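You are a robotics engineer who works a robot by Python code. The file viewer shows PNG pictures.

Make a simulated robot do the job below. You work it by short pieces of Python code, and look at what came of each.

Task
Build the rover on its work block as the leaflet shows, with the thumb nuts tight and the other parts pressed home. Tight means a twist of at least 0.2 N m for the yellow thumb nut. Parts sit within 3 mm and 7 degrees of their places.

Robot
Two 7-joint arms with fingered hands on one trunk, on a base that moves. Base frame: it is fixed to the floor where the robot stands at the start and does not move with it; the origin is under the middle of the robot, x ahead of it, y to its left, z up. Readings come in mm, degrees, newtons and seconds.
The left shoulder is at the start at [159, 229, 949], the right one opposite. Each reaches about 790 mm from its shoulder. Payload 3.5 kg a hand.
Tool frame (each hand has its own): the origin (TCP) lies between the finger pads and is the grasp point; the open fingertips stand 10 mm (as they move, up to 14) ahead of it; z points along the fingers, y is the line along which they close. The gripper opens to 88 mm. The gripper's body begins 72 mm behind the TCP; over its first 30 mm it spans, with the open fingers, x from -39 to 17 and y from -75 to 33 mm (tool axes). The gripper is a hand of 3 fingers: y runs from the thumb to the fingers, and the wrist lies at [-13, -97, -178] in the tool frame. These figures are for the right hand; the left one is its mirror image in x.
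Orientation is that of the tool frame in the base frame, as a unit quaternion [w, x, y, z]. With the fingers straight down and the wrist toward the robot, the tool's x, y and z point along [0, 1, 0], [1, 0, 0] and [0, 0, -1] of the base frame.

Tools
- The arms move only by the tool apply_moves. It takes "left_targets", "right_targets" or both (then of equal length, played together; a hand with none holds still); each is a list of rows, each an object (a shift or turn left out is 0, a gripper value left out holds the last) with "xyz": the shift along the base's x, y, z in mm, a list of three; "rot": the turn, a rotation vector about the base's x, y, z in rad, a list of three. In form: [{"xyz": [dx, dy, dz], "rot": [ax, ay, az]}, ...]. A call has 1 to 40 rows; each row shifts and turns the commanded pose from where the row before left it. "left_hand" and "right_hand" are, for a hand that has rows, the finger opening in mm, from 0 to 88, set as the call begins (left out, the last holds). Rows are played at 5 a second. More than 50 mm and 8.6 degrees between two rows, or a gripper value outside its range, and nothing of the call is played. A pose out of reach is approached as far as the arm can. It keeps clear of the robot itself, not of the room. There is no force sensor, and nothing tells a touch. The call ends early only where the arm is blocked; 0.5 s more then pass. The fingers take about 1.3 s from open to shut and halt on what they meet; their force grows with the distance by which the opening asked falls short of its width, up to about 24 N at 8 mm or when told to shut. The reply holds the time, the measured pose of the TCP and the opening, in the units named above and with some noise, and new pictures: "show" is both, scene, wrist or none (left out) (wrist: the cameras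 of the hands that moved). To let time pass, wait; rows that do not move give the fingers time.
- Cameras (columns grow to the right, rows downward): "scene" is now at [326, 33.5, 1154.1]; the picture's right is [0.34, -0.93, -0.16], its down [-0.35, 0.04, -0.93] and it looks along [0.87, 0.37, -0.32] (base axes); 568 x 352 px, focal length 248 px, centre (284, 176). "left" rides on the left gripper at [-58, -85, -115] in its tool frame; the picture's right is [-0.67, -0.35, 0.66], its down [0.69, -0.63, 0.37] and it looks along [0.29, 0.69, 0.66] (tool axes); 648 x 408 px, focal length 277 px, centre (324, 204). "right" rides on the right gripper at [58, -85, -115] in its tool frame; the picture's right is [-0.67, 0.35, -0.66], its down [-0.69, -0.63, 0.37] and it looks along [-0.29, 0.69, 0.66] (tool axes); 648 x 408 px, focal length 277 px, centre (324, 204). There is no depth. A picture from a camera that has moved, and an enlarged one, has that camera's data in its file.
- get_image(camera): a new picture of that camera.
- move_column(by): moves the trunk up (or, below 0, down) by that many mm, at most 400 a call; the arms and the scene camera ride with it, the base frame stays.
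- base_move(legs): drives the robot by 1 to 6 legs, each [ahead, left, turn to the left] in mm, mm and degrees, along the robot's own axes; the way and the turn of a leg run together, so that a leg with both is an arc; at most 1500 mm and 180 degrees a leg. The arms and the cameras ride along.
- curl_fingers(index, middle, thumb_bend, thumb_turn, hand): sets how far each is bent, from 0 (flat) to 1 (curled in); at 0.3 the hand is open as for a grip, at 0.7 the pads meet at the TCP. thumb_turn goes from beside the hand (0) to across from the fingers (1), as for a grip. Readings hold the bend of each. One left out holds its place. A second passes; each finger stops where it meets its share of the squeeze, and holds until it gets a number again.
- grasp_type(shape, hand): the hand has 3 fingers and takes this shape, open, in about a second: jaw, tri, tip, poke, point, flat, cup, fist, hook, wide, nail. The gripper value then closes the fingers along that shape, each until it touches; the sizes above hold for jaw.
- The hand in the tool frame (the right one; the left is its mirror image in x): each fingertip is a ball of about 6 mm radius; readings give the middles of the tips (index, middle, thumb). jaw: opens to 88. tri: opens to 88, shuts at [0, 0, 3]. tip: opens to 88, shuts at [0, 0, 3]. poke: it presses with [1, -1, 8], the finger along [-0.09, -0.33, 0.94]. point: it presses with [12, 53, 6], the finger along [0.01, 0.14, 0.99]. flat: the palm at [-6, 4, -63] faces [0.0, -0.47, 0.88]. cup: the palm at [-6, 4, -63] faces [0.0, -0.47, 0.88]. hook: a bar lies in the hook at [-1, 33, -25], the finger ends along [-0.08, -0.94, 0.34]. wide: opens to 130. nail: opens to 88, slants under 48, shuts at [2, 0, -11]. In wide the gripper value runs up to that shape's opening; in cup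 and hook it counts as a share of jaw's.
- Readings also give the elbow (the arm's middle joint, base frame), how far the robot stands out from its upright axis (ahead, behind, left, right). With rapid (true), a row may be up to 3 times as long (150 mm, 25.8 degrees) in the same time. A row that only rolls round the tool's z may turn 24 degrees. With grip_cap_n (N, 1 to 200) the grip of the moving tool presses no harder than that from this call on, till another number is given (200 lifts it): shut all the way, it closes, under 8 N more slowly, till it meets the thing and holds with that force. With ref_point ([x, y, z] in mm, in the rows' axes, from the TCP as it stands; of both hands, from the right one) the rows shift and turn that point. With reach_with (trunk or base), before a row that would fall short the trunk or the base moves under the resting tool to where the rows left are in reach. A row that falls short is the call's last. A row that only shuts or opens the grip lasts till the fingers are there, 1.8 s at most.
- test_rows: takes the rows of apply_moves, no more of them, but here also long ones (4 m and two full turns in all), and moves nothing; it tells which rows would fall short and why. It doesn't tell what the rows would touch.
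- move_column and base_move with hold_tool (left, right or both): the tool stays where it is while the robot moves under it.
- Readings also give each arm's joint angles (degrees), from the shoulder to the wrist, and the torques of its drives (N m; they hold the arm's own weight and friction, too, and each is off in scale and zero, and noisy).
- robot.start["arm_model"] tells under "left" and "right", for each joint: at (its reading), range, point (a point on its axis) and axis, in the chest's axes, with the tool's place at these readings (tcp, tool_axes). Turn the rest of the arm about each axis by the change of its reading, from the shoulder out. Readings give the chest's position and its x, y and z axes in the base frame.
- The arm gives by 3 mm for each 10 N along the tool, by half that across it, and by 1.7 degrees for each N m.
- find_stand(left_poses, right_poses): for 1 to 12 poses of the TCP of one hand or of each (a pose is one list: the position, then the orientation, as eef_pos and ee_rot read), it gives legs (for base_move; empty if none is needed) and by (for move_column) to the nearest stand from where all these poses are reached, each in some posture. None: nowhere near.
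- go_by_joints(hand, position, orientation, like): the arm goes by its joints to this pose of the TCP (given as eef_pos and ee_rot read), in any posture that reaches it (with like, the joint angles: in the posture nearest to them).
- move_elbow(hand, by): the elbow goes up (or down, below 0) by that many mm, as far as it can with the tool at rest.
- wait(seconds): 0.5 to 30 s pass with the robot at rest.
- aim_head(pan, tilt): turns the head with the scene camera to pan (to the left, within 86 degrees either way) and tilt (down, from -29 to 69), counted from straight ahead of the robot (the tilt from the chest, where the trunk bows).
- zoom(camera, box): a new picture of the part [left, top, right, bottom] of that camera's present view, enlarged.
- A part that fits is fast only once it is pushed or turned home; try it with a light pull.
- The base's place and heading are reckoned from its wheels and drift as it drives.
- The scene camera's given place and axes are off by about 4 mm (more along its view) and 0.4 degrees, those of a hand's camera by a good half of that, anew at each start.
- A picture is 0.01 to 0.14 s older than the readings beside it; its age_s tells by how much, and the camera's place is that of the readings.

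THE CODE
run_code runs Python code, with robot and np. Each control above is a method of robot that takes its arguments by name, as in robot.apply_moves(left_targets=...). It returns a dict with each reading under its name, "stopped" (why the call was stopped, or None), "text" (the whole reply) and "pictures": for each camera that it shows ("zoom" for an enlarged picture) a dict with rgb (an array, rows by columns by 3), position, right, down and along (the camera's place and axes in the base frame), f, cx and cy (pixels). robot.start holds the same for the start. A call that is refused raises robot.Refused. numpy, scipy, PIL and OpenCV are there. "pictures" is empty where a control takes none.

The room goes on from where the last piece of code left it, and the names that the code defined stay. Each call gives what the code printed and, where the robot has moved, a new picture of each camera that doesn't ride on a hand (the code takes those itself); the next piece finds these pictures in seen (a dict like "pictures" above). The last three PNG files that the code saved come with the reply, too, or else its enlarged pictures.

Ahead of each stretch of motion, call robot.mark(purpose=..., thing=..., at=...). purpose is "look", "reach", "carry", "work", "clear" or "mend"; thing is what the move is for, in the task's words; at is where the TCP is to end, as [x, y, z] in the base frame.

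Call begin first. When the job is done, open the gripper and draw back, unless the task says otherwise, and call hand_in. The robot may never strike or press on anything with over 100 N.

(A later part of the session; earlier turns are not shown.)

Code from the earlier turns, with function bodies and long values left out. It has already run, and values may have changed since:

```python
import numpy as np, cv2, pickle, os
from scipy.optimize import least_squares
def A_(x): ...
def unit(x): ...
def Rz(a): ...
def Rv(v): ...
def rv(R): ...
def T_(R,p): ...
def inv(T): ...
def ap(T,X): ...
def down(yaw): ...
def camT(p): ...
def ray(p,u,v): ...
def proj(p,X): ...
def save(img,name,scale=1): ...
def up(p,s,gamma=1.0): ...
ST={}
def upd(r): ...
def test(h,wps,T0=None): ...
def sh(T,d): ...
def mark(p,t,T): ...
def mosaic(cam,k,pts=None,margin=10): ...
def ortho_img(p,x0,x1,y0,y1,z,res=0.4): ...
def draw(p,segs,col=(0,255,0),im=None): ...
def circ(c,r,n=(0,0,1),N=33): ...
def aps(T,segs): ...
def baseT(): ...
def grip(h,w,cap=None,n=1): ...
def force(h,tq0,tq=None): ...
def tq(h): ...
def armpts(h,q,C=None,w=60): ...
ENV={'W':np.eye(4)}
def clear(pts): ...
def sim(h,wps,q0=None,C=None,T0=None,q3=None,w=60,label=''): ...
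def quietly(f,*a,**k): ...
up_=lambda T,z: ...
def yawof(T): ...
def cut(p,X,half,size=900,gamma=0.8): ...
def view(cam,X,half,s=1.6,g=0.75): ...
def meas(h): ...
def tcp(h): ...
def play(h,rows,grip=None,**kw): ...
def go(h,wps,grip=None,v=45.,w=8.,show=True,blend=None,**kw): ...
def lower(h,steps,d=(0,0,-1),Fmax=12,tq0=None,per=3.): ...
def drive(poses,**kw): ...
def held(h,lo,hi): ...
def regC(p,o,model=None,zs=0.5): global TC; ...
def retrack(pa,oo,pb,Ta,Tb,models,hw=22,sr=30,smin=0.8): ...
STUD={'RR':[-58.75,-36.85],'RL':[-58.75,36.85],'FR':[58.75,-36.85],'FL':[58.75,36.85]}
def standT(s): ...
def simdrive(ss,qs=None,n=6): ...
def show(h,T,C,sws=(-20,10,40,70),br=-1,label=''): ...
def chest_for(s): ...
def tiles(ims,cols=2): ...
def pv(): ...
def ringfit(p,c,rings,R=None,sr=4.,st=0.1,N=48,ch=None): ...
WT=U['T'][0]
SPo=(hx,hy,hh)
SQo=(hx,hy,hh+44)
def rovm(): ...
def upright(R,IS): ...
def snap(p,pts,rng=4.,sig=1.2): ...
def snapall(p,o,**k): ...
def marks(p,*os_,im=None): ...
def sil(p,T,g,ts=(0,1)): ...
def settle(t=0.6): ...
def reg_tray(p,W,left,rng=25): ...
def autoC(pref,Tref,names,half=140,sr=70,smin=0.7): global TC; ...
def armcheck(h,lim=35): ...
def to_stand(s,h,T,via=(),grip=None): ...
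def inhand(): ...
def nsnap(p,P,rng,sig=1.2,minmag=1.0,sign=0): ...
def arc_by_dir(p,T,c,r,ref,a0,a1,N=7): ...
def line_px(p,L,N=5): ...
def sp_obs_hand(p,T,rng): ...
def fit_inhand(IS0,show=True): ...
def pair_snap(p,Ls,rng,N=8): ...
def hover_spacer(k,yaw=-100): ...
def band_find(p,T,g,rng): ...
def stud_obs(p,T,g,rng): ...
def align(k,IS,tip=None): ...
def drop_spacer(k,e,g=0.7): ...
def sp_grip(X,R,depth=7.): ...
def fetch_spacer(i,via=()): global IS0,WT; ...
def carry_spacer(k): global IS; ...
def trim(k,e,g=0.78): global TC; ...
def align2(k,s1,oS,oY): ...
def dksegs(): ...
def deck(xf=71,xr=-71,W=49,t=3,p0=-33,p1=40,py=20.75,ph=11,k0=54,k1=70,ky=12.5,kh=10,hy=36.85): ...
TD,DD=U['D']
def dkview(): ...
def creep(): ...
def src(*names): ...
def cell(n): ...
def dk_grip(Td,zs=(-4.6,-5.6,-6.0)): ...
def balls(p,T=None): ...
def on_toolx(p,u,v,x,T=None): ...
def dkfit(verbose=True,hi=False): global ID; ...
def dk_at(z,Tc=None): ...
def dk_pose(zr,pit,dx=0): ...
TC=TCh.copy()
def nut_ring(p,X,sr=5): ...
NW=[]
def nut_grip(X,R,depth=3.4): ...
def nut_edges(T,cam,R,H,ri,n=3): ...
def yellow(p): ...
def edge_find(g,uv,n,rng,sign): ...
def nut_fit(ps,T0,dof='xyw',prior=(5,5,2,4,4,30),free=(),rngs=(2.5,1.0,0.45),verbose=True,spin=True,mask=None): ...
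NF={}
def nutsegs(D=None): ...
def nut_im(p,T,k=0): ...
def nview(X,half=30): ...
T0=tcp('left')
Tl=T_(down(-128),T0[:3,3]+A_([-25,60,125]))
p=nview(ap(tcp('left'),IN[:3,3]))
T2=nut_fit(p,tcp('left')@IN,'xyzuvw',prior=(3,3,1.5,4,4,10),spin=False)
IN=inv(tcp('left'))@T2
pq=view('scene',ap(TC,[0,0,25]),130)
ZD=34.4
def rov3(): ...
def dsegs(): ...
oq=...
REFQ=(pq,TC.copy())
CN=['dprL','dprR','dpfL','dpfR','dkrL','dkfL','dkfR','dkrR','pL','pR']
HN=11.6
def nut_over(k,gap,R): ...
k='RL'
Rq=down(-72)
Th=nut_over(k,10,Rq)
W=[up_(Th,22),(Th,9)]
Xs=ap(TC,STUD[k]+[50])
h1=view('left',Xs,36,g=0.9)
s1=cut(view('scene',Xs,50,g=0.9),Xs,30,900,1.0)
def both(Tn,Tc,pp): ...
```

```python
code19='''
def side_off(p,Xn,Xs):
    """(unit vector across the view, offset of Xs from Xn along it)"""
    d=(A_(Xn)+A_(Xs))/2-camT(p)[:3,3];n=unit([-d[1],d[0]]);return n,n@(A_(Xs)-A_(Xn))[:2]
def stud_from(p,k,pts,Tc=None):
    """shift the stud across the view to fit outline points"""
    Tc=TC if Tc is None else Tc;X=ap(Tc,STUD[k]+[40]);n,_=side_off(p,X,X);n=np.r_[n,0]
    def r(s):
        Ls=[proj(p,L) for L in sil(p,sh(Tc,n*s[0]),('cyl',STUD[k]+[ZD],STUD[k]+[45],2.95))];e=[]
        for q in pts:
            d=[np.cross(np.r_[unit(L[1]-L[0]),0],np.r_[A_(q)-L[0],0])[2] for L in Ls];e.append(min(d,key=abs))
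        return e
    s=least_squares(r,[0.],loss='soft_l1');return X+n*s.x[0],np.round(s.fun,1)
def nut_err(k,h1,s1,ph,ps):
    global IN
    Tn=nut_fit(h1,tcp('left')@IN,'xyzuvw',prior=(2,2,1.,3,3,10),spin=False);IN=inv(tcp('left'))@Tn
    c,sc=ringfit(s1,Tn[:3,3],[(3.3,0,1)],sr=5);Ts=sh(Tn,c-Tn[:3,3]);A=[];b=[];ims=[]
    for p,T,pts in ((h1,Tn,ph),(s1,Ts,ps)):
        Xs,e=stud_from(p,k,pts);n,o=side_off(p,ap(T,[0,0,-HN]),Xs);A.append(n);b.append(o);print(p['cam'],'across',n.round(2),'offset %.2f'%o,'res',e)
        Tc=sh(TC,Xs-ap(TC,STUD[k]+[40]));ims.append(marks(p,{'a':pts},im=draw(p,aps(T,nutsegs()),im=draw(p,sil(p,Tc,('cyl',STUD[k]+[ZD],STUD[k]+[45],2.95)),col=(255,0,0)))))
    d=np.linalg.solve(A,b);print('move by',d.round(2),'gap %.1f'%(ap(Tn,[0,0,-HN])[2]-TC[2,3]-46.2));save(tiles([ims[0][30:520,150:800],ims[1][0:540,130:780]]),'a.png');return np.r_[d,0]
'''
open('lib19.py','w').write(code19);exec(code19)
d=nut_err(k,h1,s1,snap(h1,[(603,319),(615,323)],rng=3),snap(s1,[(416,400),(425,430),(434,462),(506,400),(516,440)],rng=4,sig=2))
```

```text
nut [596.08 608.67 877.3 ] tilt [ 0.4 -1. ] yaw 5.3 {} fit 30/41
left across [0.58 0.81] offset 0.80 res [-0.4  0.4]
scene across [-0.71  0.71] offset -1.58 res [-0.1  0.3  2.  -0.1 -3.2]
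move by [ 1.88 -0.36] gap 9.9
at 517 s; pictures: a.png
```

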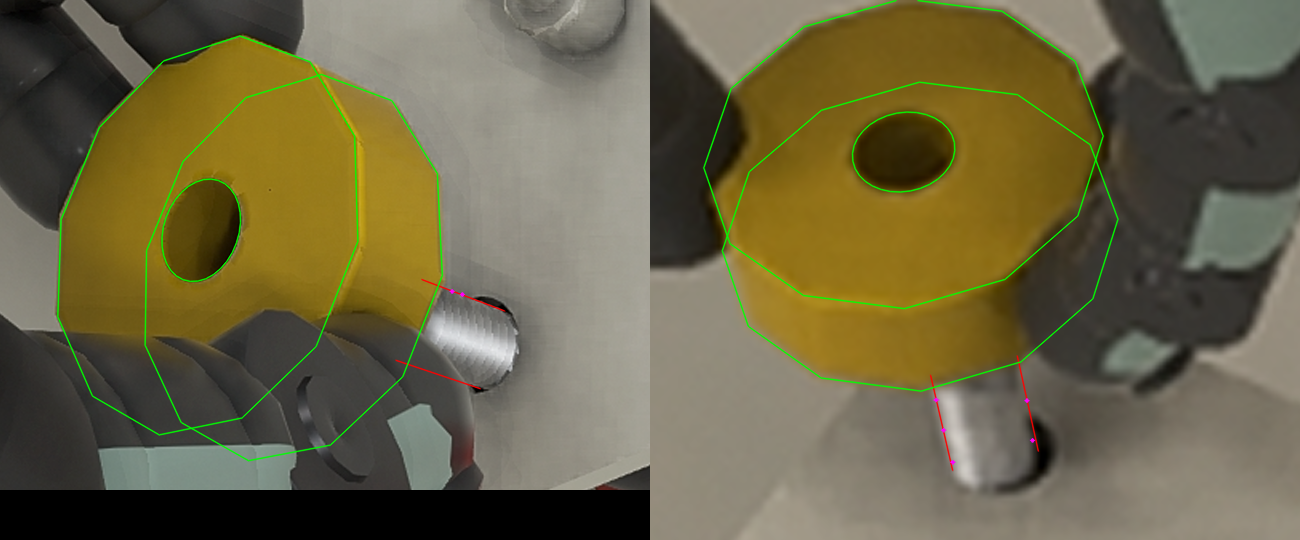

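```python
T0=sh(tcp('left'),d*0.9);go('left',[(up_(T0,-2),3),(up_(T0,-7),3)],show=False);tq0=tq('left');Z0=tcp('left')[2,3]-2.9
def nut_state(save_=True,X=None):
    p=nview(ap(tcp('left'),IN[:3,3]),36);T=nut_fit(p,tcp('left')@IN,'xyzuvw',prior=(2,2,1.,3,3,10),spin=False);print('  in hand',(inv(tcp('left'))@T)[:3,3].round(2));return p,T
lower('left',[3,1.5,1.5,1.5,1.5],Fmax=3,tq0=tq0,per=1.5);settle()
p,T=nut_state();s1=cut(view('scene',Xs,50,g=0.9),Xs,30,900,1.0);print('depth',Z0-tcp('left')[2,3])
save(tiles([nut_im(p,T),draw(s1,aps(TC,dsegs()),col=(255,0,0))],1),'a.png')
```

```text
cmd 3.0 lag 1.0 F [ 0.2 -0.2 -0.7] w 19.5
 cmd 4.5 lag 0.7 F [-0.7  0.1  0.3] w 19.5
 cmd 6.0 lag 1.2 F [ 0.1 -0.1 -0.1] w 19.5
 cmd 7.5 lag 0.3 F [0.4 0.  0. ] w 19.5
 cmd 9.0 lag 0.8 F [ 0.3 -0.1 -0.2] w 19.6
nut [597.74 608.44 861.27] tilt [ 0.8 -1. ] yaw 5.7 {} fit 31/41
  in hand [ 2.15 -0.27  0.15]
depth 6.100000000000023
at 521 s; pictures: scene, a.png
```

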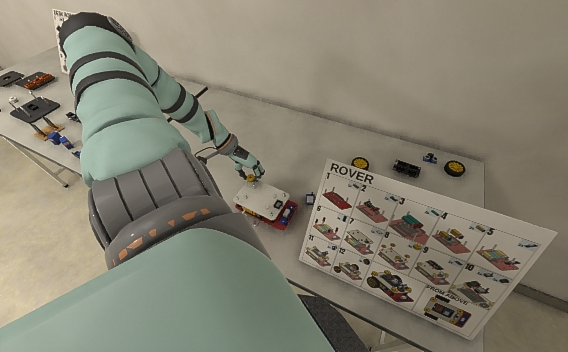

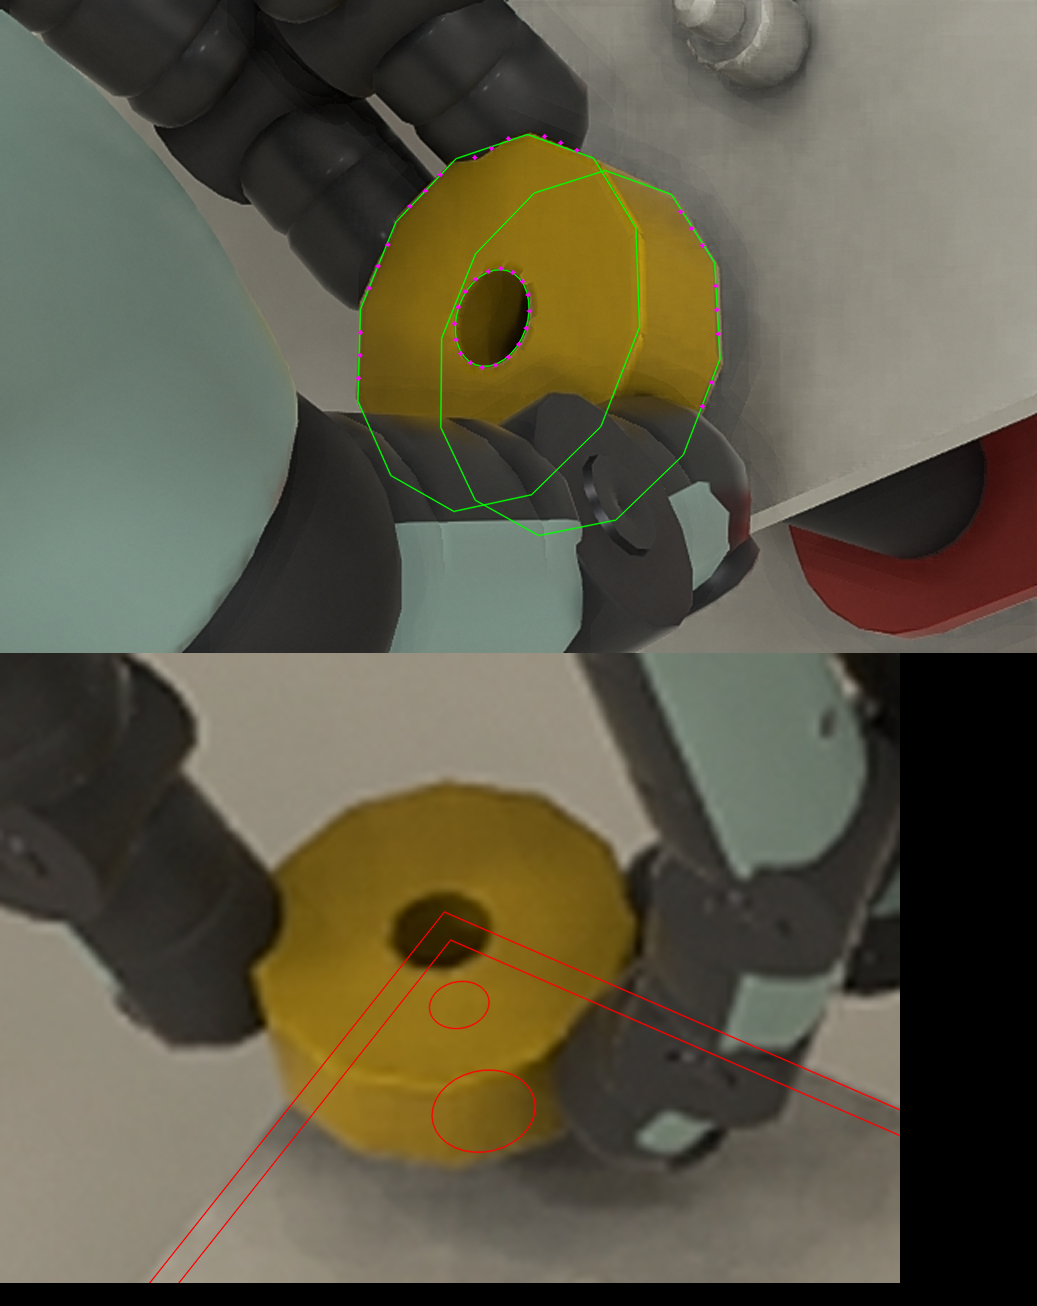

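```python
lower('left',[1.5,1.5,1.5,1.5],Fmax=2.2,tq0=tq0,per=1.5);settle()
p,T=nut_state();s1=cut(view('scene',Xs,50,g=0.9),Xs,30,900,1.0);print('depth',Z0-tcp('left')[2,3],ST['left_fingertips'])
c,sc=ringfit(s1,T[:3,3],[(3.3,0,1)],sr=5);o_,d_=ray(s1,*proj(s1,c));Xa=ap(TC,STUD[k]+[46.2]);t_=((Xa-o_)[:2]@d_[:2])/(d_[:2]@d_[:2]);print('top above chassis (scene)',(o_+d_*t_)[2]-TC[2,3])
save(tiles([nut_im(p,T),draw(s1,aps(TC,dsegs()),col=(255,0,0))],1),'a.png')
```

```text
cmd 1.5 lag 0.6 F [-0.2 -0.6 -0.5] w 19.6
 cmd 3.0 lag -0.1 F [ 0.5 -0.8  0.5] w 19.6
 cmd 4.5 lag 1.1 F [ 0.6 -0.8 -1.3] w 19.6
 cmd 6.0 lag 1.1 F [ 0.3 -0.3 -4.6] w 20.2
nut [598.15 608.69 856.42] tilt [ 0.6 -0.1] yaw 5.5 {} fit 32/41
  in hand [ 2.62 -0.38 -1.  ]
depth 12.100000000000023 [[-4.7, 14.2, 2.9], [8.9, 13.2, 2.7], [-1.0, -15.8, 1.9]]
top above chassis (scene) 50.2808668430946
at 523 s; pictures: scene, a.png
```

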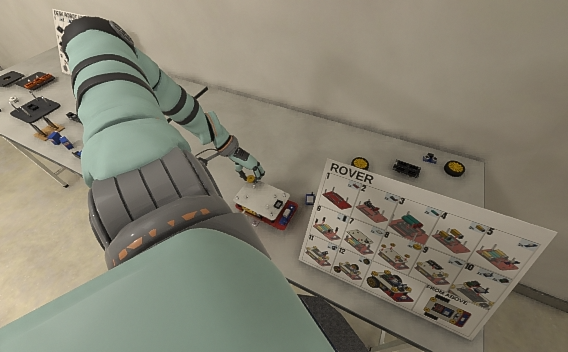

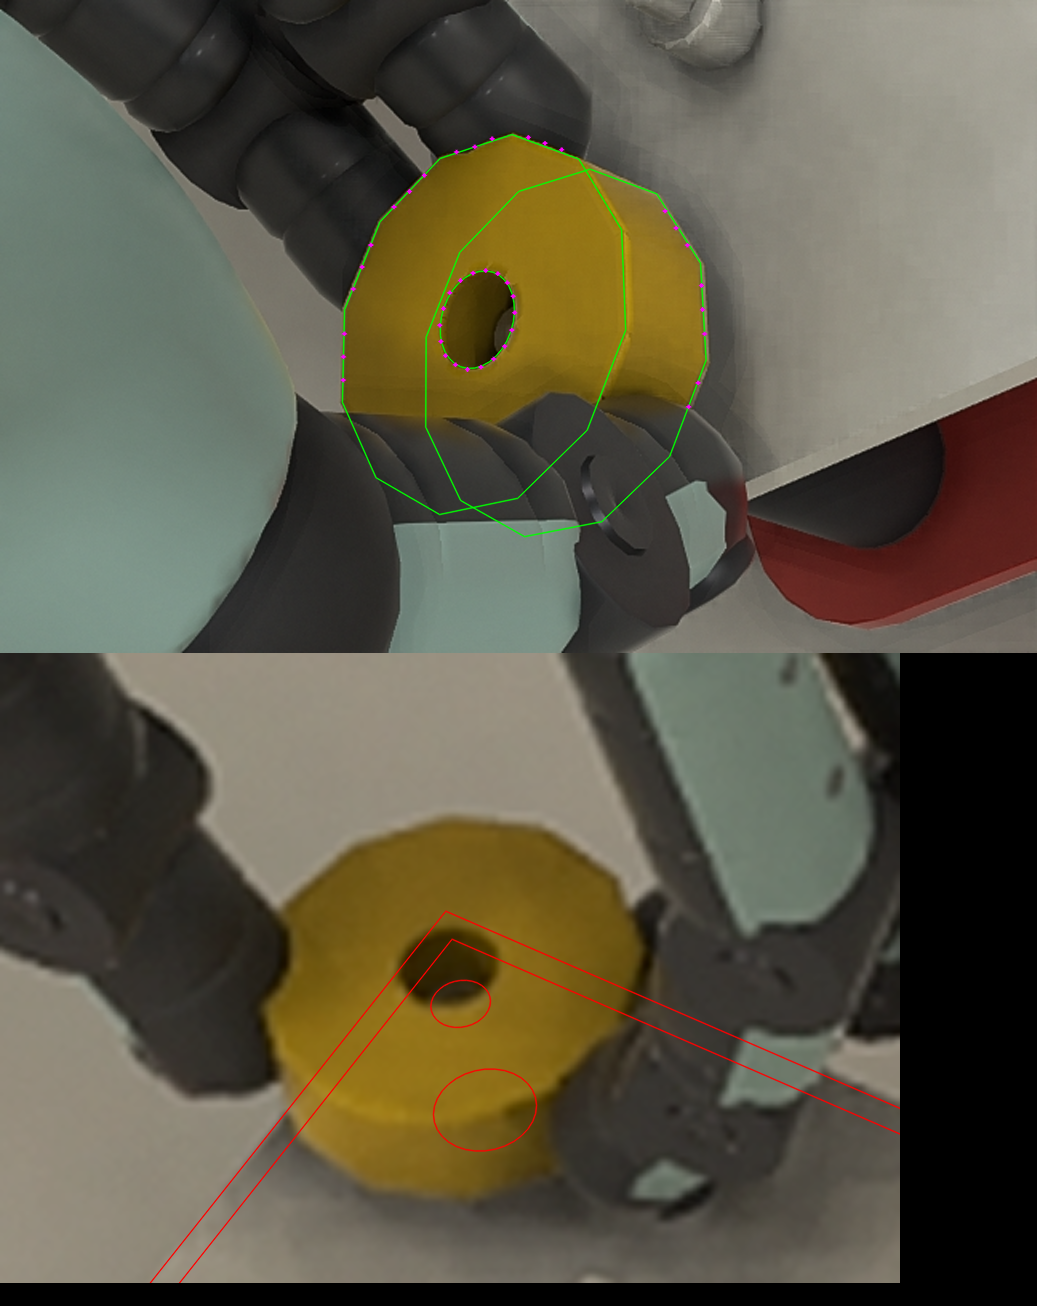

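```python
code20='''
def twist_rows(h,ang,c,dz=0,w=12.):
    """rows that turn the tool by ang about the vertical through c"""
    T=tcp(h);n=max(1,int(np.ceil(abs(ang)/w)));wt=A_([0.5]+[1.]*(n-1)+[0.5]) if n>2 else np.ones(n);wt/=wt.sum();rows=[];ax=-T[:3,2];P=T[:3,3].copy();c=A_(c)
    for a in wt:
        r=ax*np.radians(ang*a);Q=c+Rv(r)@(P-c);rows.append({'xyz':[float(x) for x in Q-P+A_([0,0,dz*a])],'rot':[float(x) for x in r]});P=Q
    return rows
def twist(h,ang,c,dz=0,w=12.,**kw): return play(h,twist_rows(h,ang,c,dz,w),**kw)
def top_scene(k,Tc=None,save_=None):
    Tc=TC if Tc is None else Tc;X=ap(Tc,STUD[k]+[48]);s=cut(view('scene',X,50,g=0.9),X,30,900,1.0);c,sc=ringfit(s,X,[(3.3,0,1)],sr=6);o_,d_=ray(s,*proj(s,c));t_=((X-o_)[:2]@d_[:2])/(d_[:2]@d_[:2]);P=o_+d_*t_
    print('nut top %.2f side %.2f (score %.1f)'%(P[2]-Tc[2,3],side_off(s,X,P)[1],sc));return s,P
'''
open('lib20.py','w').write(code20);exec(code20)
mark('work','yellow thumb nut',tcp('left'))
s0_,P0_=top_scene(k);cN=T[:3,3].copy();IN1=inv(tcp('left'))@T
try: twist('left',-120,cN,dz=-0.2)
except robot.Refused as e: print('refused',e)
print('F',force('left',tq0),ST['t'],ST['left_joint angles'],meas('left')[:3,3]-tcp('left')[:3,3]);settle()
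p,T=nut_state();print(np.degrees(rv(IN1[:3,:3].T@(inv(tcp('left'))@T)[:3,:3])));s1,P1_=top_scene(k)
save(tiles([nut_im(p,T),draw(s1,aps(TC,dsegs()),col=(255,0,0))],1),'a.png')
```

```text
nut top 50.31 side 0.24 (score 5.8)
F [ 1.52 -0.95  0.72] 525.6 [35.5, 88.7, -76.0, 89.2, -103.3, 96.2, -14.4] [-0.17  0.1   2.04]
nut [597.29 607.72 856.74] tilt [ 0.9 -1.2] yaw 8.8 {} fit 31/41
  in hand [ 3.75  0.25 -1.51]
[-0.57  1.34  3.25]
nut top 50.05 side 0.37 (score 5.8)
at 526 s; pictures: scene, a.png
```

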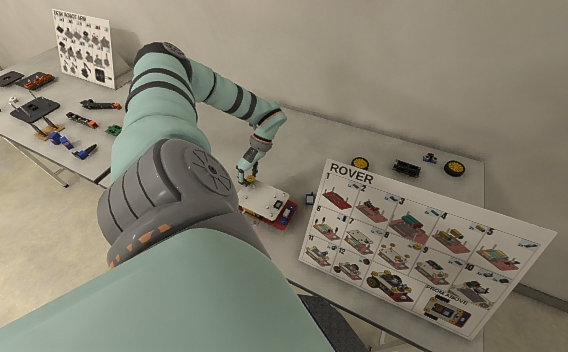

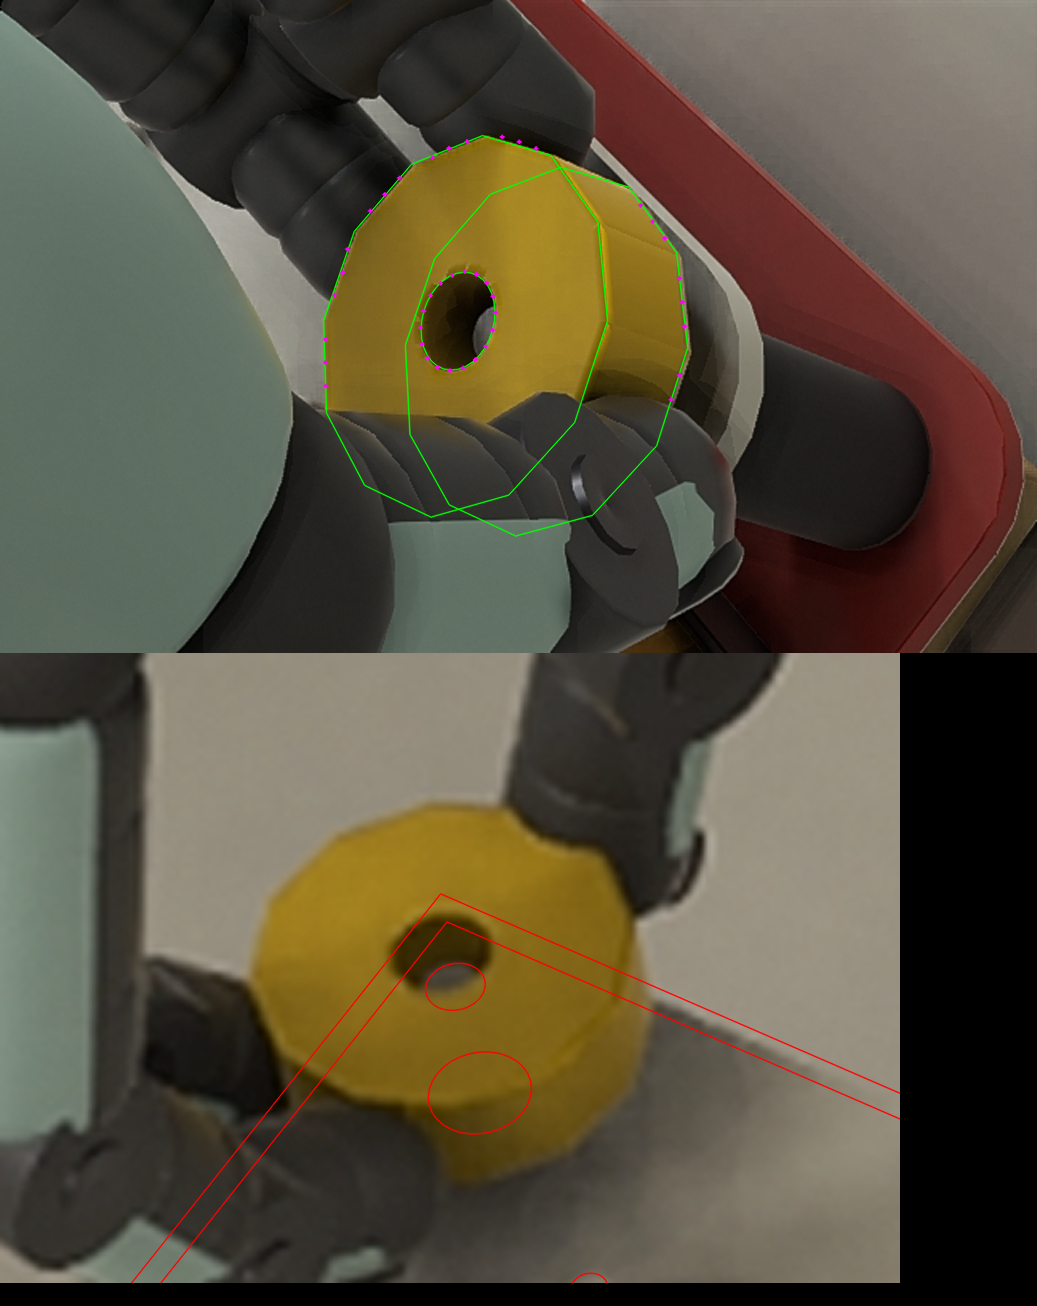

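```python
code21='''
def fetch_nut(i,via=()):
    global IN,NW,WT
    Rn=down(-125);X=NW[i].copy();mark('reach','yellow thumb nut',X)
    to_stand(SPo,'left',T_(Rn,X+A_([-15,30,105])),via,grip=38);settle();armcheck('left')
    p=up(mosaic('left',2,NW[:i+1],margin=50),1,1.0);im=ortho_img(p,X[0]-40,X[0]+40,X[1]-40,X[1]+160,799,0.5);m=yellow({'rgb':im})
    t=np.zeros_like(m)
    for c in NW[:i+1]: cv2.circle(t,(int(round((c[0]-X[0]+40)*2)),int(round((X[1]+160-c[1])*2))),26,1,-1)
    s=cv2.matchTemplate(m,t[40:-40,40:-40],cv2.TM_CCOEFF_NORMED);_,v,_,(a,b)=cv2.minMaxLoc(s);d=A_([(a-40)/2,-(b-40)/2,0]);print('tray shift',d,round(v,2))
    if v<0.55: raise RuntimeError('nuts not found')
    X2,s=nut_ring(p,X+d,6);print('nut',X2.round(1),round(s,1));d=X2-X;NW=[c+d for c in NW];WT=sh(WT,d);ENV['W']=T_(Rz(yawof(WT)),np.r_[WT[:2,3],0])
    Tg=nut_grip(X2,Rn,3.0);go('left',[up_(Tg,50),(up_(Tg,18),14)],v=30,blend=0);armcheck('left',45);settle()
    p=nview(X2);X3,s=nut_ring(p,X2,5);T=nut_fit(p,T_(np.eye(3),X3),'xyw')
    if NF['score']<22: save(nut_im(p,T),'a.png');raise RuntimeError('nut unclear')
    Tg=nut_grip(T[:3,3],Rn,3.0);go('left',[(up_(Tg,10),8),(Tg,5)],show=False);settle()
    p=nview(T[:3,3]);T=nut_fit(p,T,'xyw',spin=False);t=ap(inv(tcp('left')),T[:3,3]);print('in tool',t)
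    if abs(t[0]-1.2)>1.3 or abs(t[1])>1.7: go('left',[nut_grip(T[:3,3],Rn,3.0)],v=3,show=False)
    grip('left',0,10);upd(robot.wait(seconds=0.5));held('left',17,27)
    p=nview(T[:3,3]);T2=nut_fit(p,T,'xyzuvw',prior=(3,3,1.5,4,4,10),spin=False);IN=inv(tcp('left'))@T2;print('IN',IN[:3,3]);save(nut_im(p,T2),'b.png')
def autoC(pref,Tref,names,half=130,sr=70,smin=0.7):
    global TC
    p=view('scene',ap(Tref,[0,0,25]),half);M=rov3();o={n:proj(pref,ap(Tref,M[n])) for n in names}
    oo=retrack(pref,{'C':o},p,{'C':Tref},{'C':Tref},{'C':M},hw=24,sr=sr,smin=smin)['C']
    d=A_([oo[n]-proj(p,ap(Tref,M[n])) for n in oo]);ok=np.linalg.norm(d-np.median(d,0),axis=1)<14;oo={n:oo[n] for n,k in zip(list(oo),ok) if k}
    if len(oo)<4: raise RuntimeError('chassis not found')
    TC=Tref.copy();regC(p,oo,M);print(len(oo),'points');return p
def carry_nut(k,yaw):
    global IN,h1,s1
    mark('carry','yellow thumb nut',ap(REFQ[1],STUD[k]+[50]))
    T0=tcp('left');Tl=T_(down(-128),[785,max(T0[1,3]+35,92),T0[2,3]+122])
    go('left',[(up_(T0,12),7),(up_(T0,50),25),Tl],v=35);held('left',17,27);armcheck('left',60)
    quietly(simdrive,[SQo]);drive([SQo]);held('left',17,27);settle()
    p=nview(ap(tcp('left'),IN[:3,3]));T2=nut_fit(p,tcp('left')@IN,'xyzuvw',prior=(3,3,1.5,4,4,10),spin=False);IN=inv(tcp('left'))@T2;print('IN',IN[:3,3])
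    autoC(*REFQ,CN);Th=nut_over(k,11,upright(down(yaw),IN));W=[up_(Th,22),(Th,9)]
    t=quietly(test,'left',W+[T_(down(yaw-95),Th[:3,3])])
    if 'every row' not in t['text']: raise RuntimeError(t['text'][:400])
    q=sim('left',W,w=30)
    if clear(armpts('left',q)[0])[0]<35: raise RuntimeError('near leaflet')
    go('left',W,v=30,blend=0);held('left',17,27);armcheck('left');settle()
    Xs=ap(TC,STUD[k]+[50]);h1=view('left',Xs,36,g=0.9);s1=cut(view('scene',Xs,50,g=0.9),Xs,30,900,1.0)
    save(tiles([h1['rgb'],s1['rgb']],1),'a.png')
def start_nut(k,d,ang):
    T0=sh(tcp('left'),d*0.9);gap=ap(T0@IN,[0,0,-HN])[2]-TC[2,3]-46.2;go('left',[(up_(T0,-2),3),(up_(T0,-(gap-2.5)),4)],show=False);tq0=tq('left')
    lower('left',[6.5],Fmax=2,tq0=tq0,per=2.2)
    if force('left',tq0)[2]<-2: raise RuntimeError('nut stands on the stud')
    mark('work','yellow thumb nut',up_(tcp('left'),-7));lower('left',[5.5,1.5,1.5],Fmax=1.8,tq0=tq0,per=2);settle(0.3)
    p,T=nut_state();top_scene(k);save(nut_im(p,T),'b.png');I1=inv(tcp('left'))@T
    twist('left',-ang,T[:3,3],dz=-0.4,w=14);settle(0.3);p,T=nut_state();print('slip',np.degrees(rv(I1[:3,:3].T@(inv(tcp('left'))@T)[:3,:3])).round(1));s,P=top_scene(k);save(tiles([nut_im(p,T),s['rgb']],1),'a.png')
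def leave_nut():
    mark('clear','yellow thumb nut',up_(tcp('left'),45));grip('left',34,20);T0=tcp('left');return [(up_(T0,18),12),up_(T0,50)]
'''
open('lib21.py','w').write(code21);exec(code21)
via=leave_nut();T0_=tcp('left');via+=[T_(down(-140),T0_[:3,3]+A_([70,-15,62]))]
Tp=baseT()@inv(standT(SPo))@T_(down(-125),NW[2]+A_([-15,30,105]));print(Tp[:3,3],yawof(Tp)-90);q=sim('left',via+[Tp],w=38);t=test('left',via+[Tp])
if 'every row' in t['text']: fetch_nut(2,via)
```

```text
width 33.6 tips [[-5.8, 21.1, 3.3], [10.4, 22.8, 3.4], [0.1, -23.3, 1.7]] pos [596.4, 612.5, 855.3] None
[714.64 557.27 904.  ] -81.9
 q [  37.   90.  -76.   91. -104.   99.  -14.] err 0 margin 53(j4) leaf/wall/table [162. 314. 122.] elbow [ 500.  671. 1245.]
 q [  40.   94.  -76.   95. -104.  102.  -15.] err 0 margin 49(j4) leaf/wall/table [161. 314. 154.] elbow [ 493.  676. 1268.]
 q [ 42.  89. -76.  70. -74.  99.   9.] err 0 margin 54(j2) leaf/wall/table [175. 250. 156.] elbow [ 509.  664. 1249.]
 q [ 37.  94. -76.  79. -36.  54.  62.] err 0 margin 53(j2) leaf/wall/table [180. 253. 153.] elbow [ 491.  678. 1262.]
every row is in reach
left fingertips at the last pose, as now bent (base frame): [[711.0, 535.0, 901.0], [727.0, 536.0, 901.0], [710.0, 581.0, 902.0]]
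left at [714.4 557.3 904.3] e [-0.7  0.2  0.8] [-0.2 -0.1 -0.2] w 37.9 q [ 26.  94. -62.  80. -41.  56.  64.] elb [ 482.  686. 1255.] t 530.9
left leaf/wall/table [130. 163. 154.] tcp path [[710.0, 559.0], [790.0, 340.0], [785.0, 108.0]] z 906.0
right leaf/wall/table [267. 541. 593.] tcp path [[482.0, -118.0], [329.0, -205.0], [155.0, -231.0]] z 1291.0
gaps [234, 234, 235, 236, 236, 237, 237]
t 533.4 base [173.7, 232.5, -68.1] chest [168.3, 247.6, 1243.9] trunk [-320.0, 135.0] stopped None []
took 2.5 stands out [487.0, 263.0, 667.0, 535.0]
 sw 36 clear [144. 168. 153.]
tray shift [-1.5  1.   0. ] 0.9
nut [800.1  72.3 799. ] 5.7
left at [799.3  72.8 816.7] e [ 0.2 -0.7  0.3] [-0.2  0.   0. ] w 37.9 q [ 30.  76. -64.  58. -47.  60.  59.] elb [ 701.  304. 1166.] t 536.1
 sw 30 clear [ 75. 181.  66.]
nut [800.13  72.54 799.  ] tilt [0. 0.] yaw 4.0 {} fit 37/46
nut [800.51  72.81 799.  ] tilt [0. 0.] yaw 3.4 {} fit 32/47
in tool [ 1.16 -0.44 -0.3 ]
width 20.4 tips [[-5.0, 15.7, 3.9], [8.9, 15.4, 2.9], [-0.4, -19.0, 3.6]] pos [799.3, 71.2, 799.2] None
nut [800.74  72.8  799.9 ] tilt [ 0.9 -1.8] yaw 3.4 {} fit 31/40
IN [ 1.35 -0.56 -1.2 ]
at 539 s; pictures: scene, b.png
```

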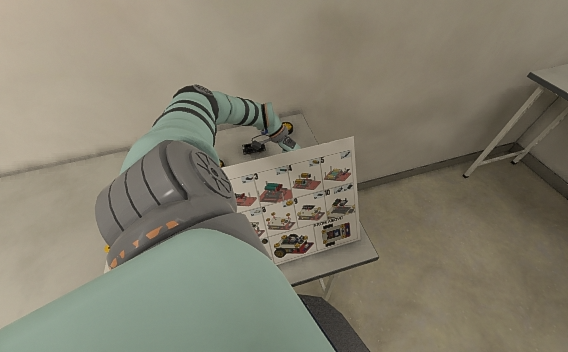

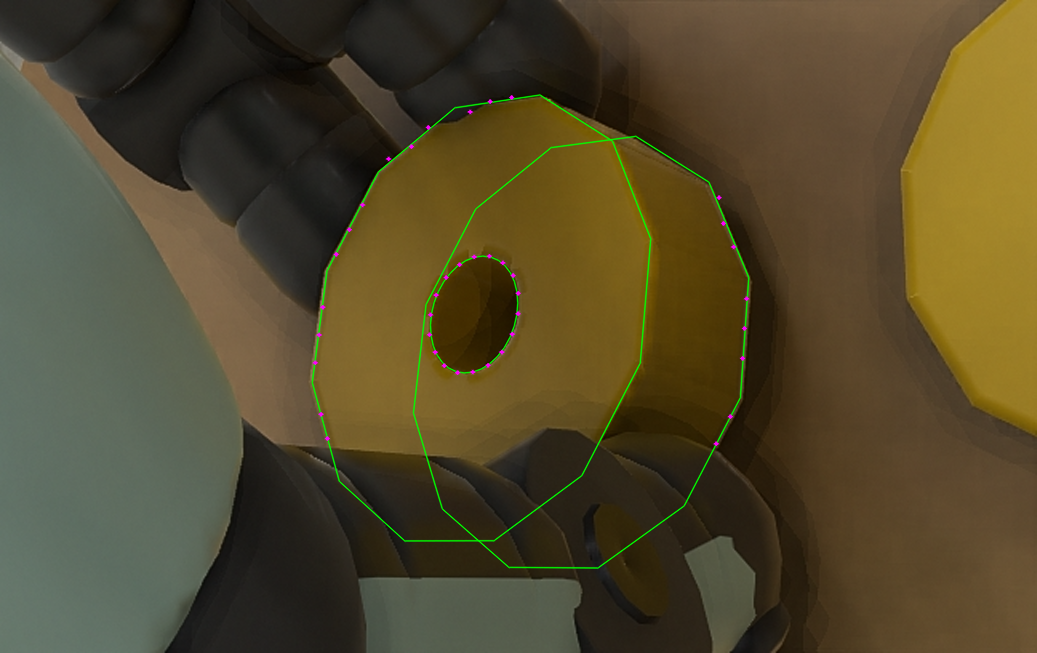

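```python
code21=code21.replace("upright(down(yaw),IN)","down(yaw)");open('lib21.py','w').write(code21);exec(code21)
k='RR';carry_nut(k,-85)
```

```text
left at [785.3 108.4 921. ] e [0.8 0.8 0.9] [-0.1  0.1  0.1] w 18.6 q [ 26.  96. -61.  81. -43.  60.  63.] elb [ 704.  360. 1267.] t 541.1
 sw 36 clear [122. 190. 170.]
t 543.7 base [170.4, 238.2, -24.5] chest [159.3, 242.7, 1243.3] trunk [-320.0, 135.0] stopped None []
took 2.6000000000000227 stands out [487.0, 264.0, 669.0, 536.0]
nut [705.29 568.11 923.64] tilt [ 1.8 -1.1] yaw 12.7 {} fit 32/39
IN [ 2.7  -0.44 -0.71]
C [559.92 548.78 809.54] [  0.01   0.   -88.65] sd [0.77 0.85 0.49 0.1  0.1  0.24] 
 rms 0.2 [('s0.pR', 0.41), ('s0.pL', 0.31), ('s0.dkfR', 0.15)] cam dev [0.02]
9 points
 q [ -8. 116. -61. 110.   5.  41.  18.] err 0 margin 31(j2) leaf/wall/table [167. 342. 148.] elbow [ 426.  695. 1348.]
 q [ -7. 111. -61. 107.   2.  40.  20.] err 0 margin 36(j2) leaf/wall/table [182. 475. 126.] elbow [ 425.  704. 1325.]
left at [519.4 605.7 877.6] e [ 1.4  1.  -2.2] [0.1 0.  0.3] w 18.3 q [  4. 111. -73. 108.   2.  39.  19.] elb [ 428.  704. 1327.] t 547.1
 sw 71 clear [167. 478. 125.]
at 547 s; pictures: scene, a.png
```

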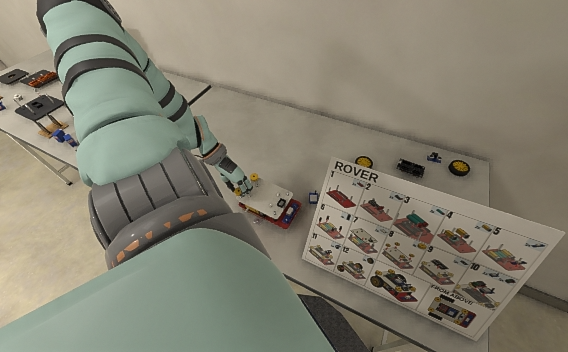

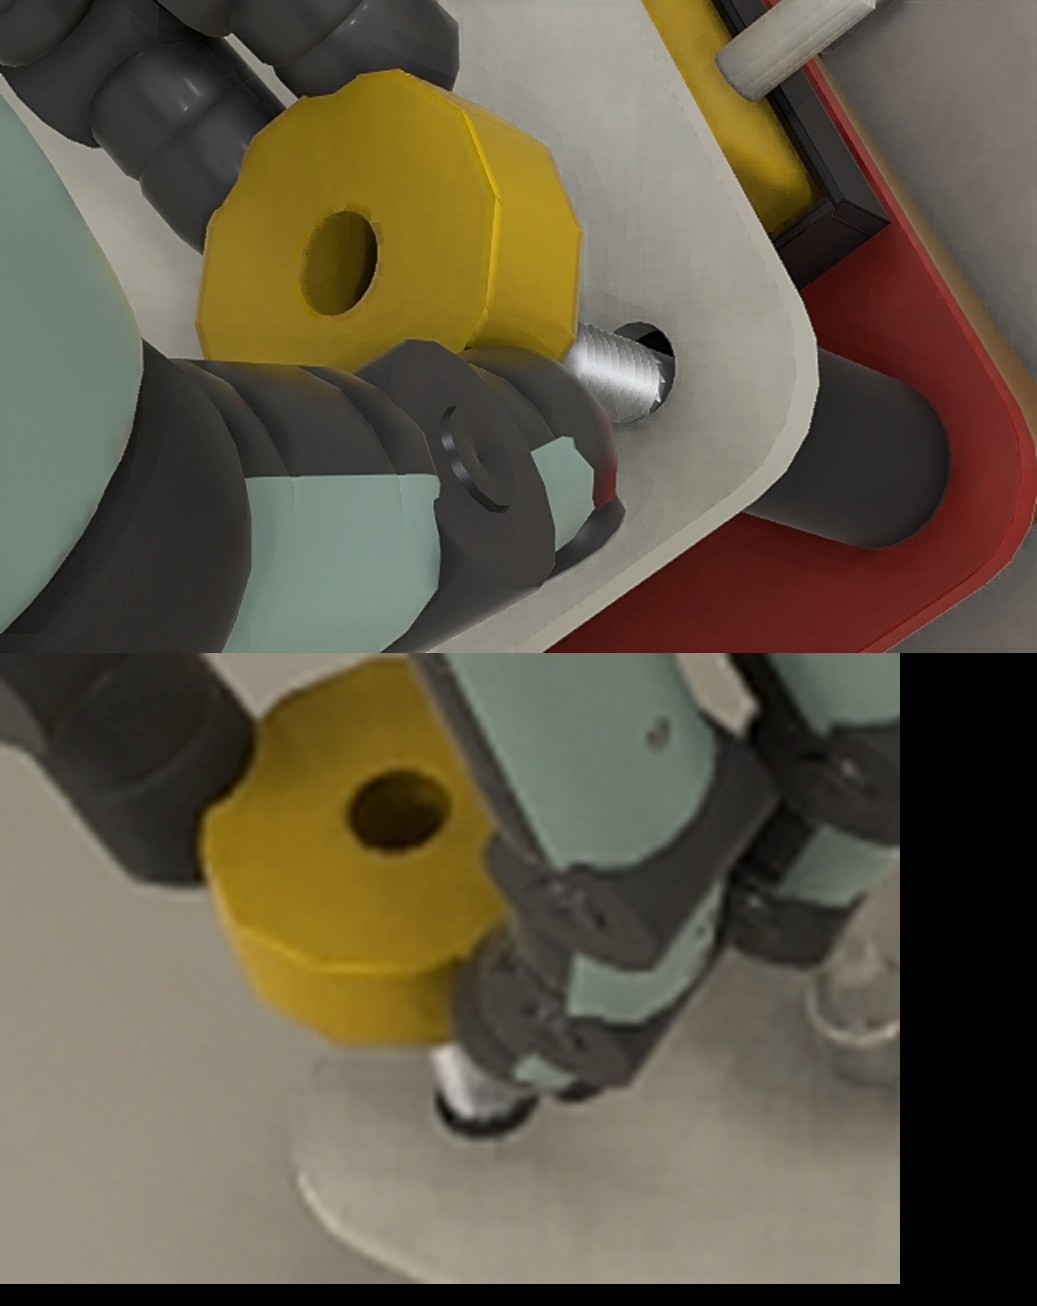

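```python
d=nut_err(k,h1,s1,snap(h1,[(592,325),(606,329),(640,343),(655,350)],rng=3),snap(s1,[(432,402),(438,422),(445,447)],rng=4,sig=2))
```

```text
nut [522.18 606.25 878.18] tilt [ 2.  -1.2] yaw 14.3 {} fit 29/37
left across [0.75 0.66] offset 1.20 res [ 0.3 -0.7  0.9 -0.4]
scene across [-0.78  0.63] offset -0.81 res [ 0.8  0.1 -1. ]
move by [1.31 0.32] gap 10.9
at 547 s; pictures: a.png
```

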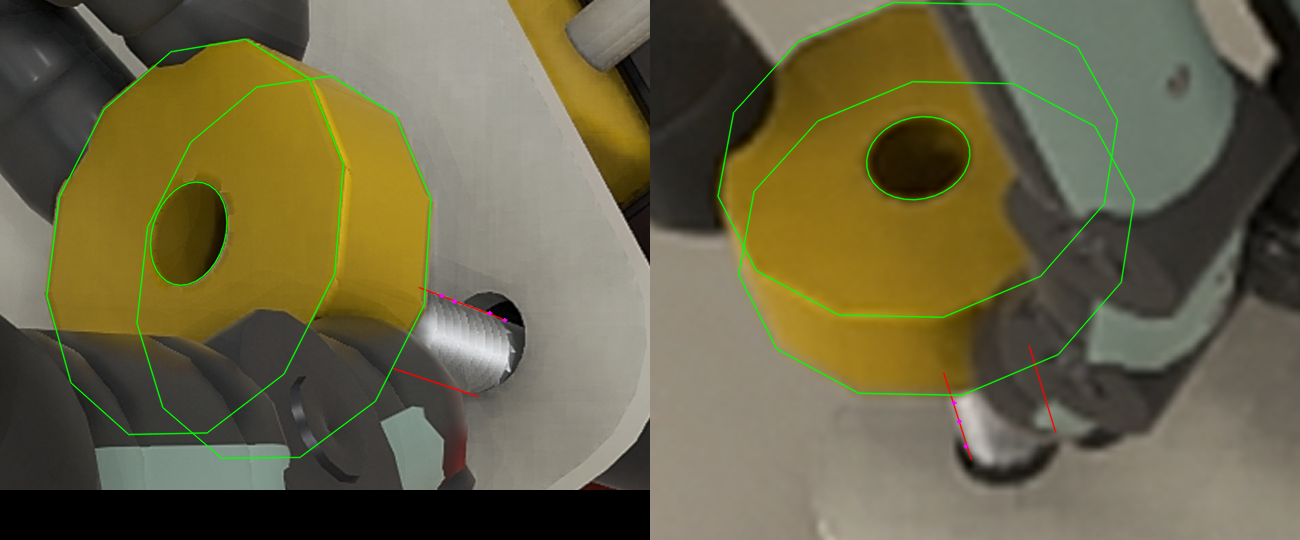

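```python
start_nut(k,d*0.9,115)
```

```text
cmd 6.5 lag -1.2 F [-0.   0.7  0.8] w 19.0
 cmd 5.5 lag 0.1 F [-1.1  1.2 -0.4] w 19.6
 cmd 7.0 lag 0.7 F [-1.1  1.2 -4.1] w 19.5
nut [523.5  606.61 857.87] tilt [ 0.7 -0.1] yaw 11.9 {} fit 31/39
  in hand [ 3.11 -0.35 -2.1 ]
nut top 52.58 side 0.19 (score 6.0)
nut [523.27 606.66 857.66] tilt [ 0.8 -1.4] yaw 22.3 {} fit 29/37
  in hand [ 3.14 -0.12 -2.29]
slip [-0.8  1.1  5.3]
nut top 52.40 side 0.20 (score 5.6)
at 553 s; pictures: scene, b.png, a.png
```

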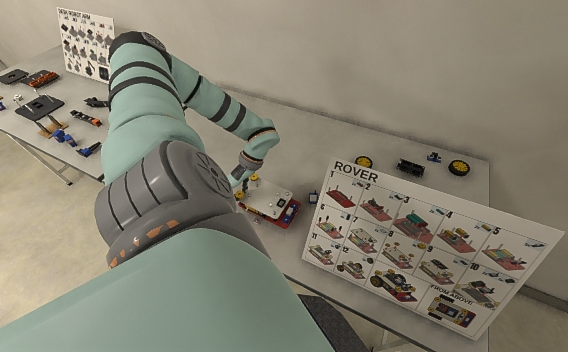

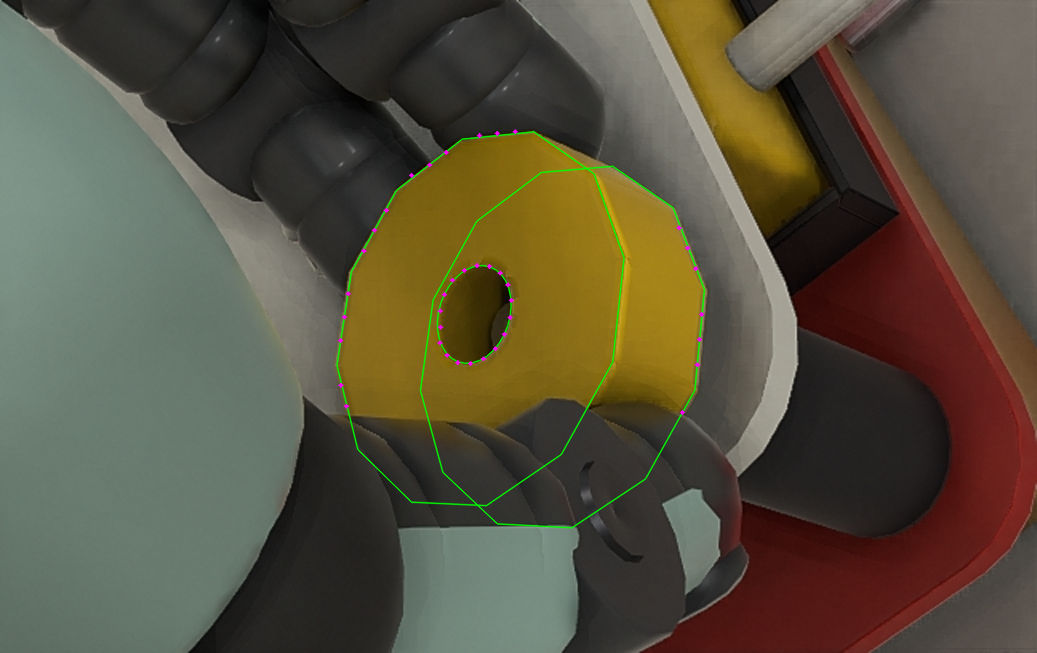

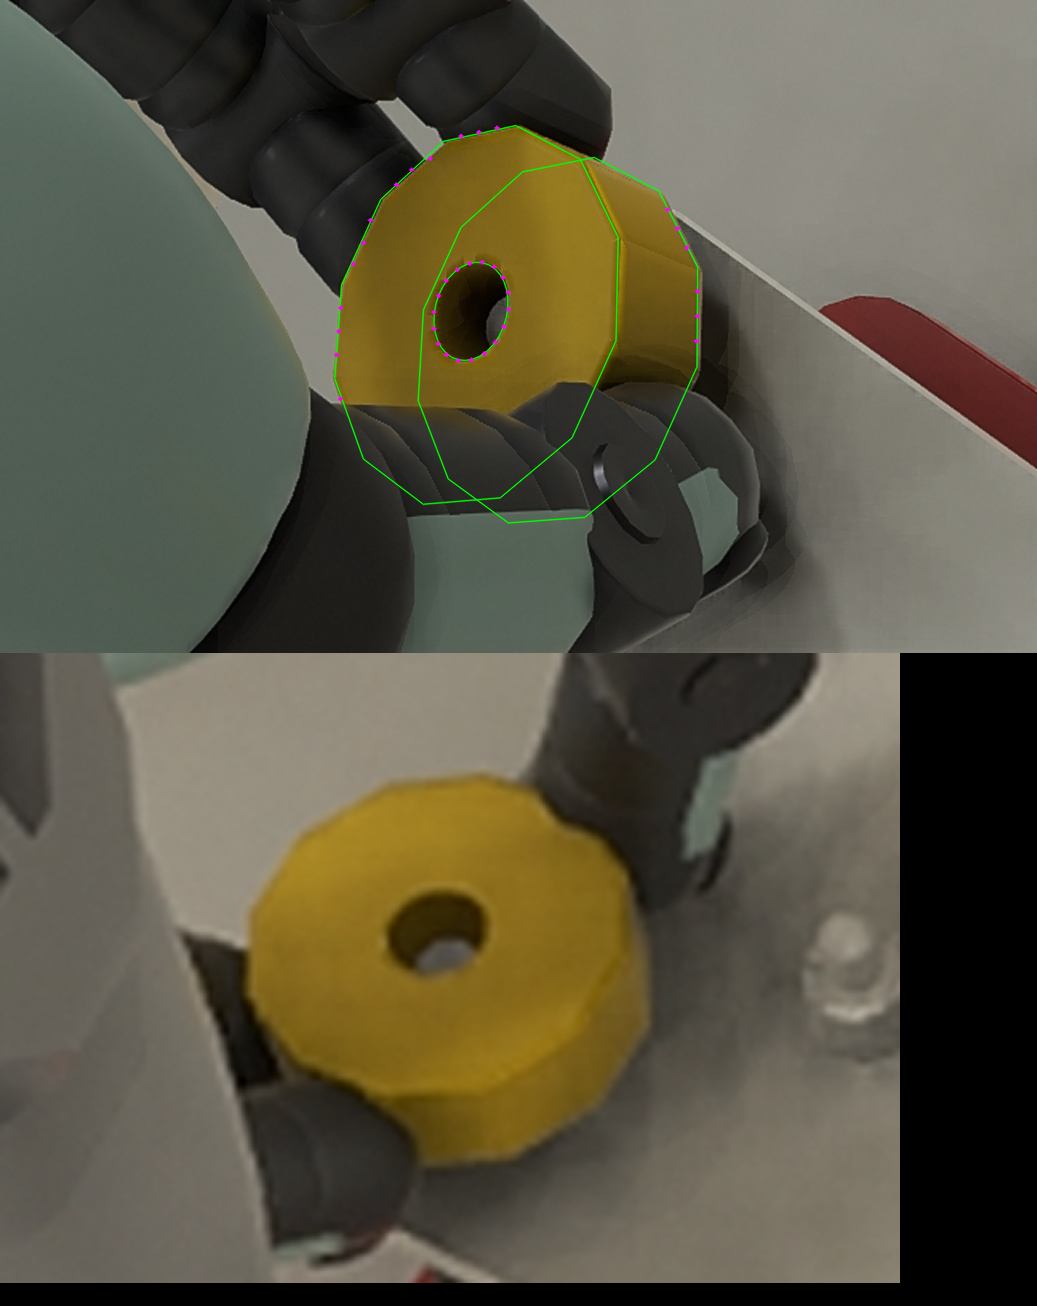

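```python
via=leave_nut();T0_=tcp('left');via+=[T_(down(-140),T0_[:3,3]+A_([100,-20,62]))]
Tp=baseT()@inv(standT(SPo))@T_(down(-125),NW[1]+A_([-15,30,105]));print(Tp[:3,3],yawof(Tp)-90);q=sim('left',via+[Tp],w=38);t=test('left',via+[Tp])
if 'every row' in t['text']: fetch_nut(1,via)
for kk,yw in (('FL',-15),('FL',-40),('FR',0),('FR',-30)): show('left',T_(down(yw),ap(REFQ[1],STUD[kk]+[50])),chest_for(SQo),sws=(40,65),br=1,label='%s %d'%(kk,yw))
```

```text
width 35.3 tips [[-4.5, 22.9, 2.6], [10.1, 23.2, 2.8], [-0.1, -23.9, 2.2]] pos [522.4, 610.9, 854.6] None
[667.66 580.15 904.  ] -81.3
 q [  31.   97.  -75.  110. -108.   91.   -6.] err 0 margin 34(j4) leaf/wall/table [133. 394. 122.] elbow [ 468.  692. 1266.]
 q [  33.  102.  -75.  114. -107.   93.   -8.] err 0 margin 30(j4) leaf/wall/table [137. 394. 154.] elbow [ 460.  694. 1291.]
 q [ 38.  96. -75.  84. -70.  90.  16.] err 0 margin 37(j4) leaf/wall/table [154. 294. 156.] elbow [ 481.  683. 1268.]
 q [ 30. 101. -75.  87. -29.  50.  57.] err 0 margin 46(j2) leaf/wall/table [166. 297. 153.] elbow [ 460.  696. 1282.]
every row is in reach
left fingertips at the last pose, as now bent (base frame): [[666.0, 557.0, 900.0], [681.0, 559.0, 900.0], [664.0, 604.0, 901.0]]
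left at [667.7 580.6 903.7] e [ 0.1  1.2 -0.7] [ 0.3 -0.1 -0.1] w 38.0 q [ 22. 101. -66.  88. -31.  50.  58.] elb [ 454.  699. 1279.] t 558.7
left leaf/wall/table [115. 185. 154.] tcp path [[665.0, 582.0], [758.0, 372.0], [767.0, 142.0]] z 905.0
right leaf/wall/table [267. 543. 541.] tcp path [[480.0, -113.0], [329.0, -204.0], [154.0, -233.0]] z 1292.0
gaps [239, 239, 238, 238, 238, 237, 237]
t 561.4 base [175.8, 232.9, -69.7] chest [169.5, 247.6, 1242.0] trunk [-318.0, 137.0] stopped None []
took 2.699999999999932 stands out [487.0, 262.0, 664.0, 535.0]
 sw 45 clear [134. 186. 153.]
tray shift [1.5 1.  0. ] 0.91
nut [784.9 109.4 799. ] 5.8
left at [784.  110.  816.7] e [ 0.9 -1.9 -1. ] [0.1 0.  0. ] w 38.0 q [ 23.  84. -67.  70. -35.  52.  55.] elb [ 708.  326. 1196.] t 563.7
 sw 40 clear [ 92. 195.  65.]
nut [783.5  108.93 799.  ] tilt [0. 0.] yaw 10.1 {} fit 39/53
nut [783.1  108.66 799.  ] tilt [0. 0.] yaw 9.5 {} fit 37/53
in tool [ 0.83  0.45 -0.3 ]
width 20.7 tips [[-5.3, 16.0, 3.1], [9.1, 15.0, 3.3], [-0.5, -18.8, 3.3]] pos [782.6, 108.7, 800.7] None
nut [783.97 108.37 799.29] tilt [ 0.1 -0.2] yaw 6.9 {} fit 31/39
IN [ 1.71  0.18 -0.59]
FL -15 sw 40 [  8.  97. -59. 128. 167.  46. -89.] m -3(j5) [ 83. 425. 108.] elb [ 438.  708. 1251.]
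FL -15 sw 65 [  83.   90. -147.  127.  146.   51.  -57.] m 0(j3) [ 83. 425. 108.] elb [ 512.  648. 1299.]
FL -40 sw 40 [  -6.   97.  -43.  121. -179.   18. -108.] m -15(j5) [ 93. 426. 108.] elb [ 423.  716. 1255.]
FL -40 sw 65 [  84.   94. -148.  121.  125.   28.  -49.] m 0(j3) [ 93. 426. 108.] elb [ 497.  661. 1306.]
FR 0 sw 40 [ -5.  92. -55. 141. 152.  73. -85.] m 3(j4) [ 93. 500. 108.] elb [ 417.  718. 1227.]
FR 0 sw 65 [  60.   91. -130.  140.  141.   79.  -65.] m 3(j4) [ 93. 496. 108.] elb [ 496.  668. 1263.]
FR -30 sw 40 [ -35.   92.  -22.  133.  162.   36. -102.] m 1(j5) [ 79. 499. 108.] elb [ 374.  736. 1244.]
FR -30 sw 65 [  48.  101. -117.  135.  134.   45.  -71.] m 8(j4) [ 79. 499. 108.] elb [ 455.  695. 1285.]
at 567 s; pictures: scene, b.png
```

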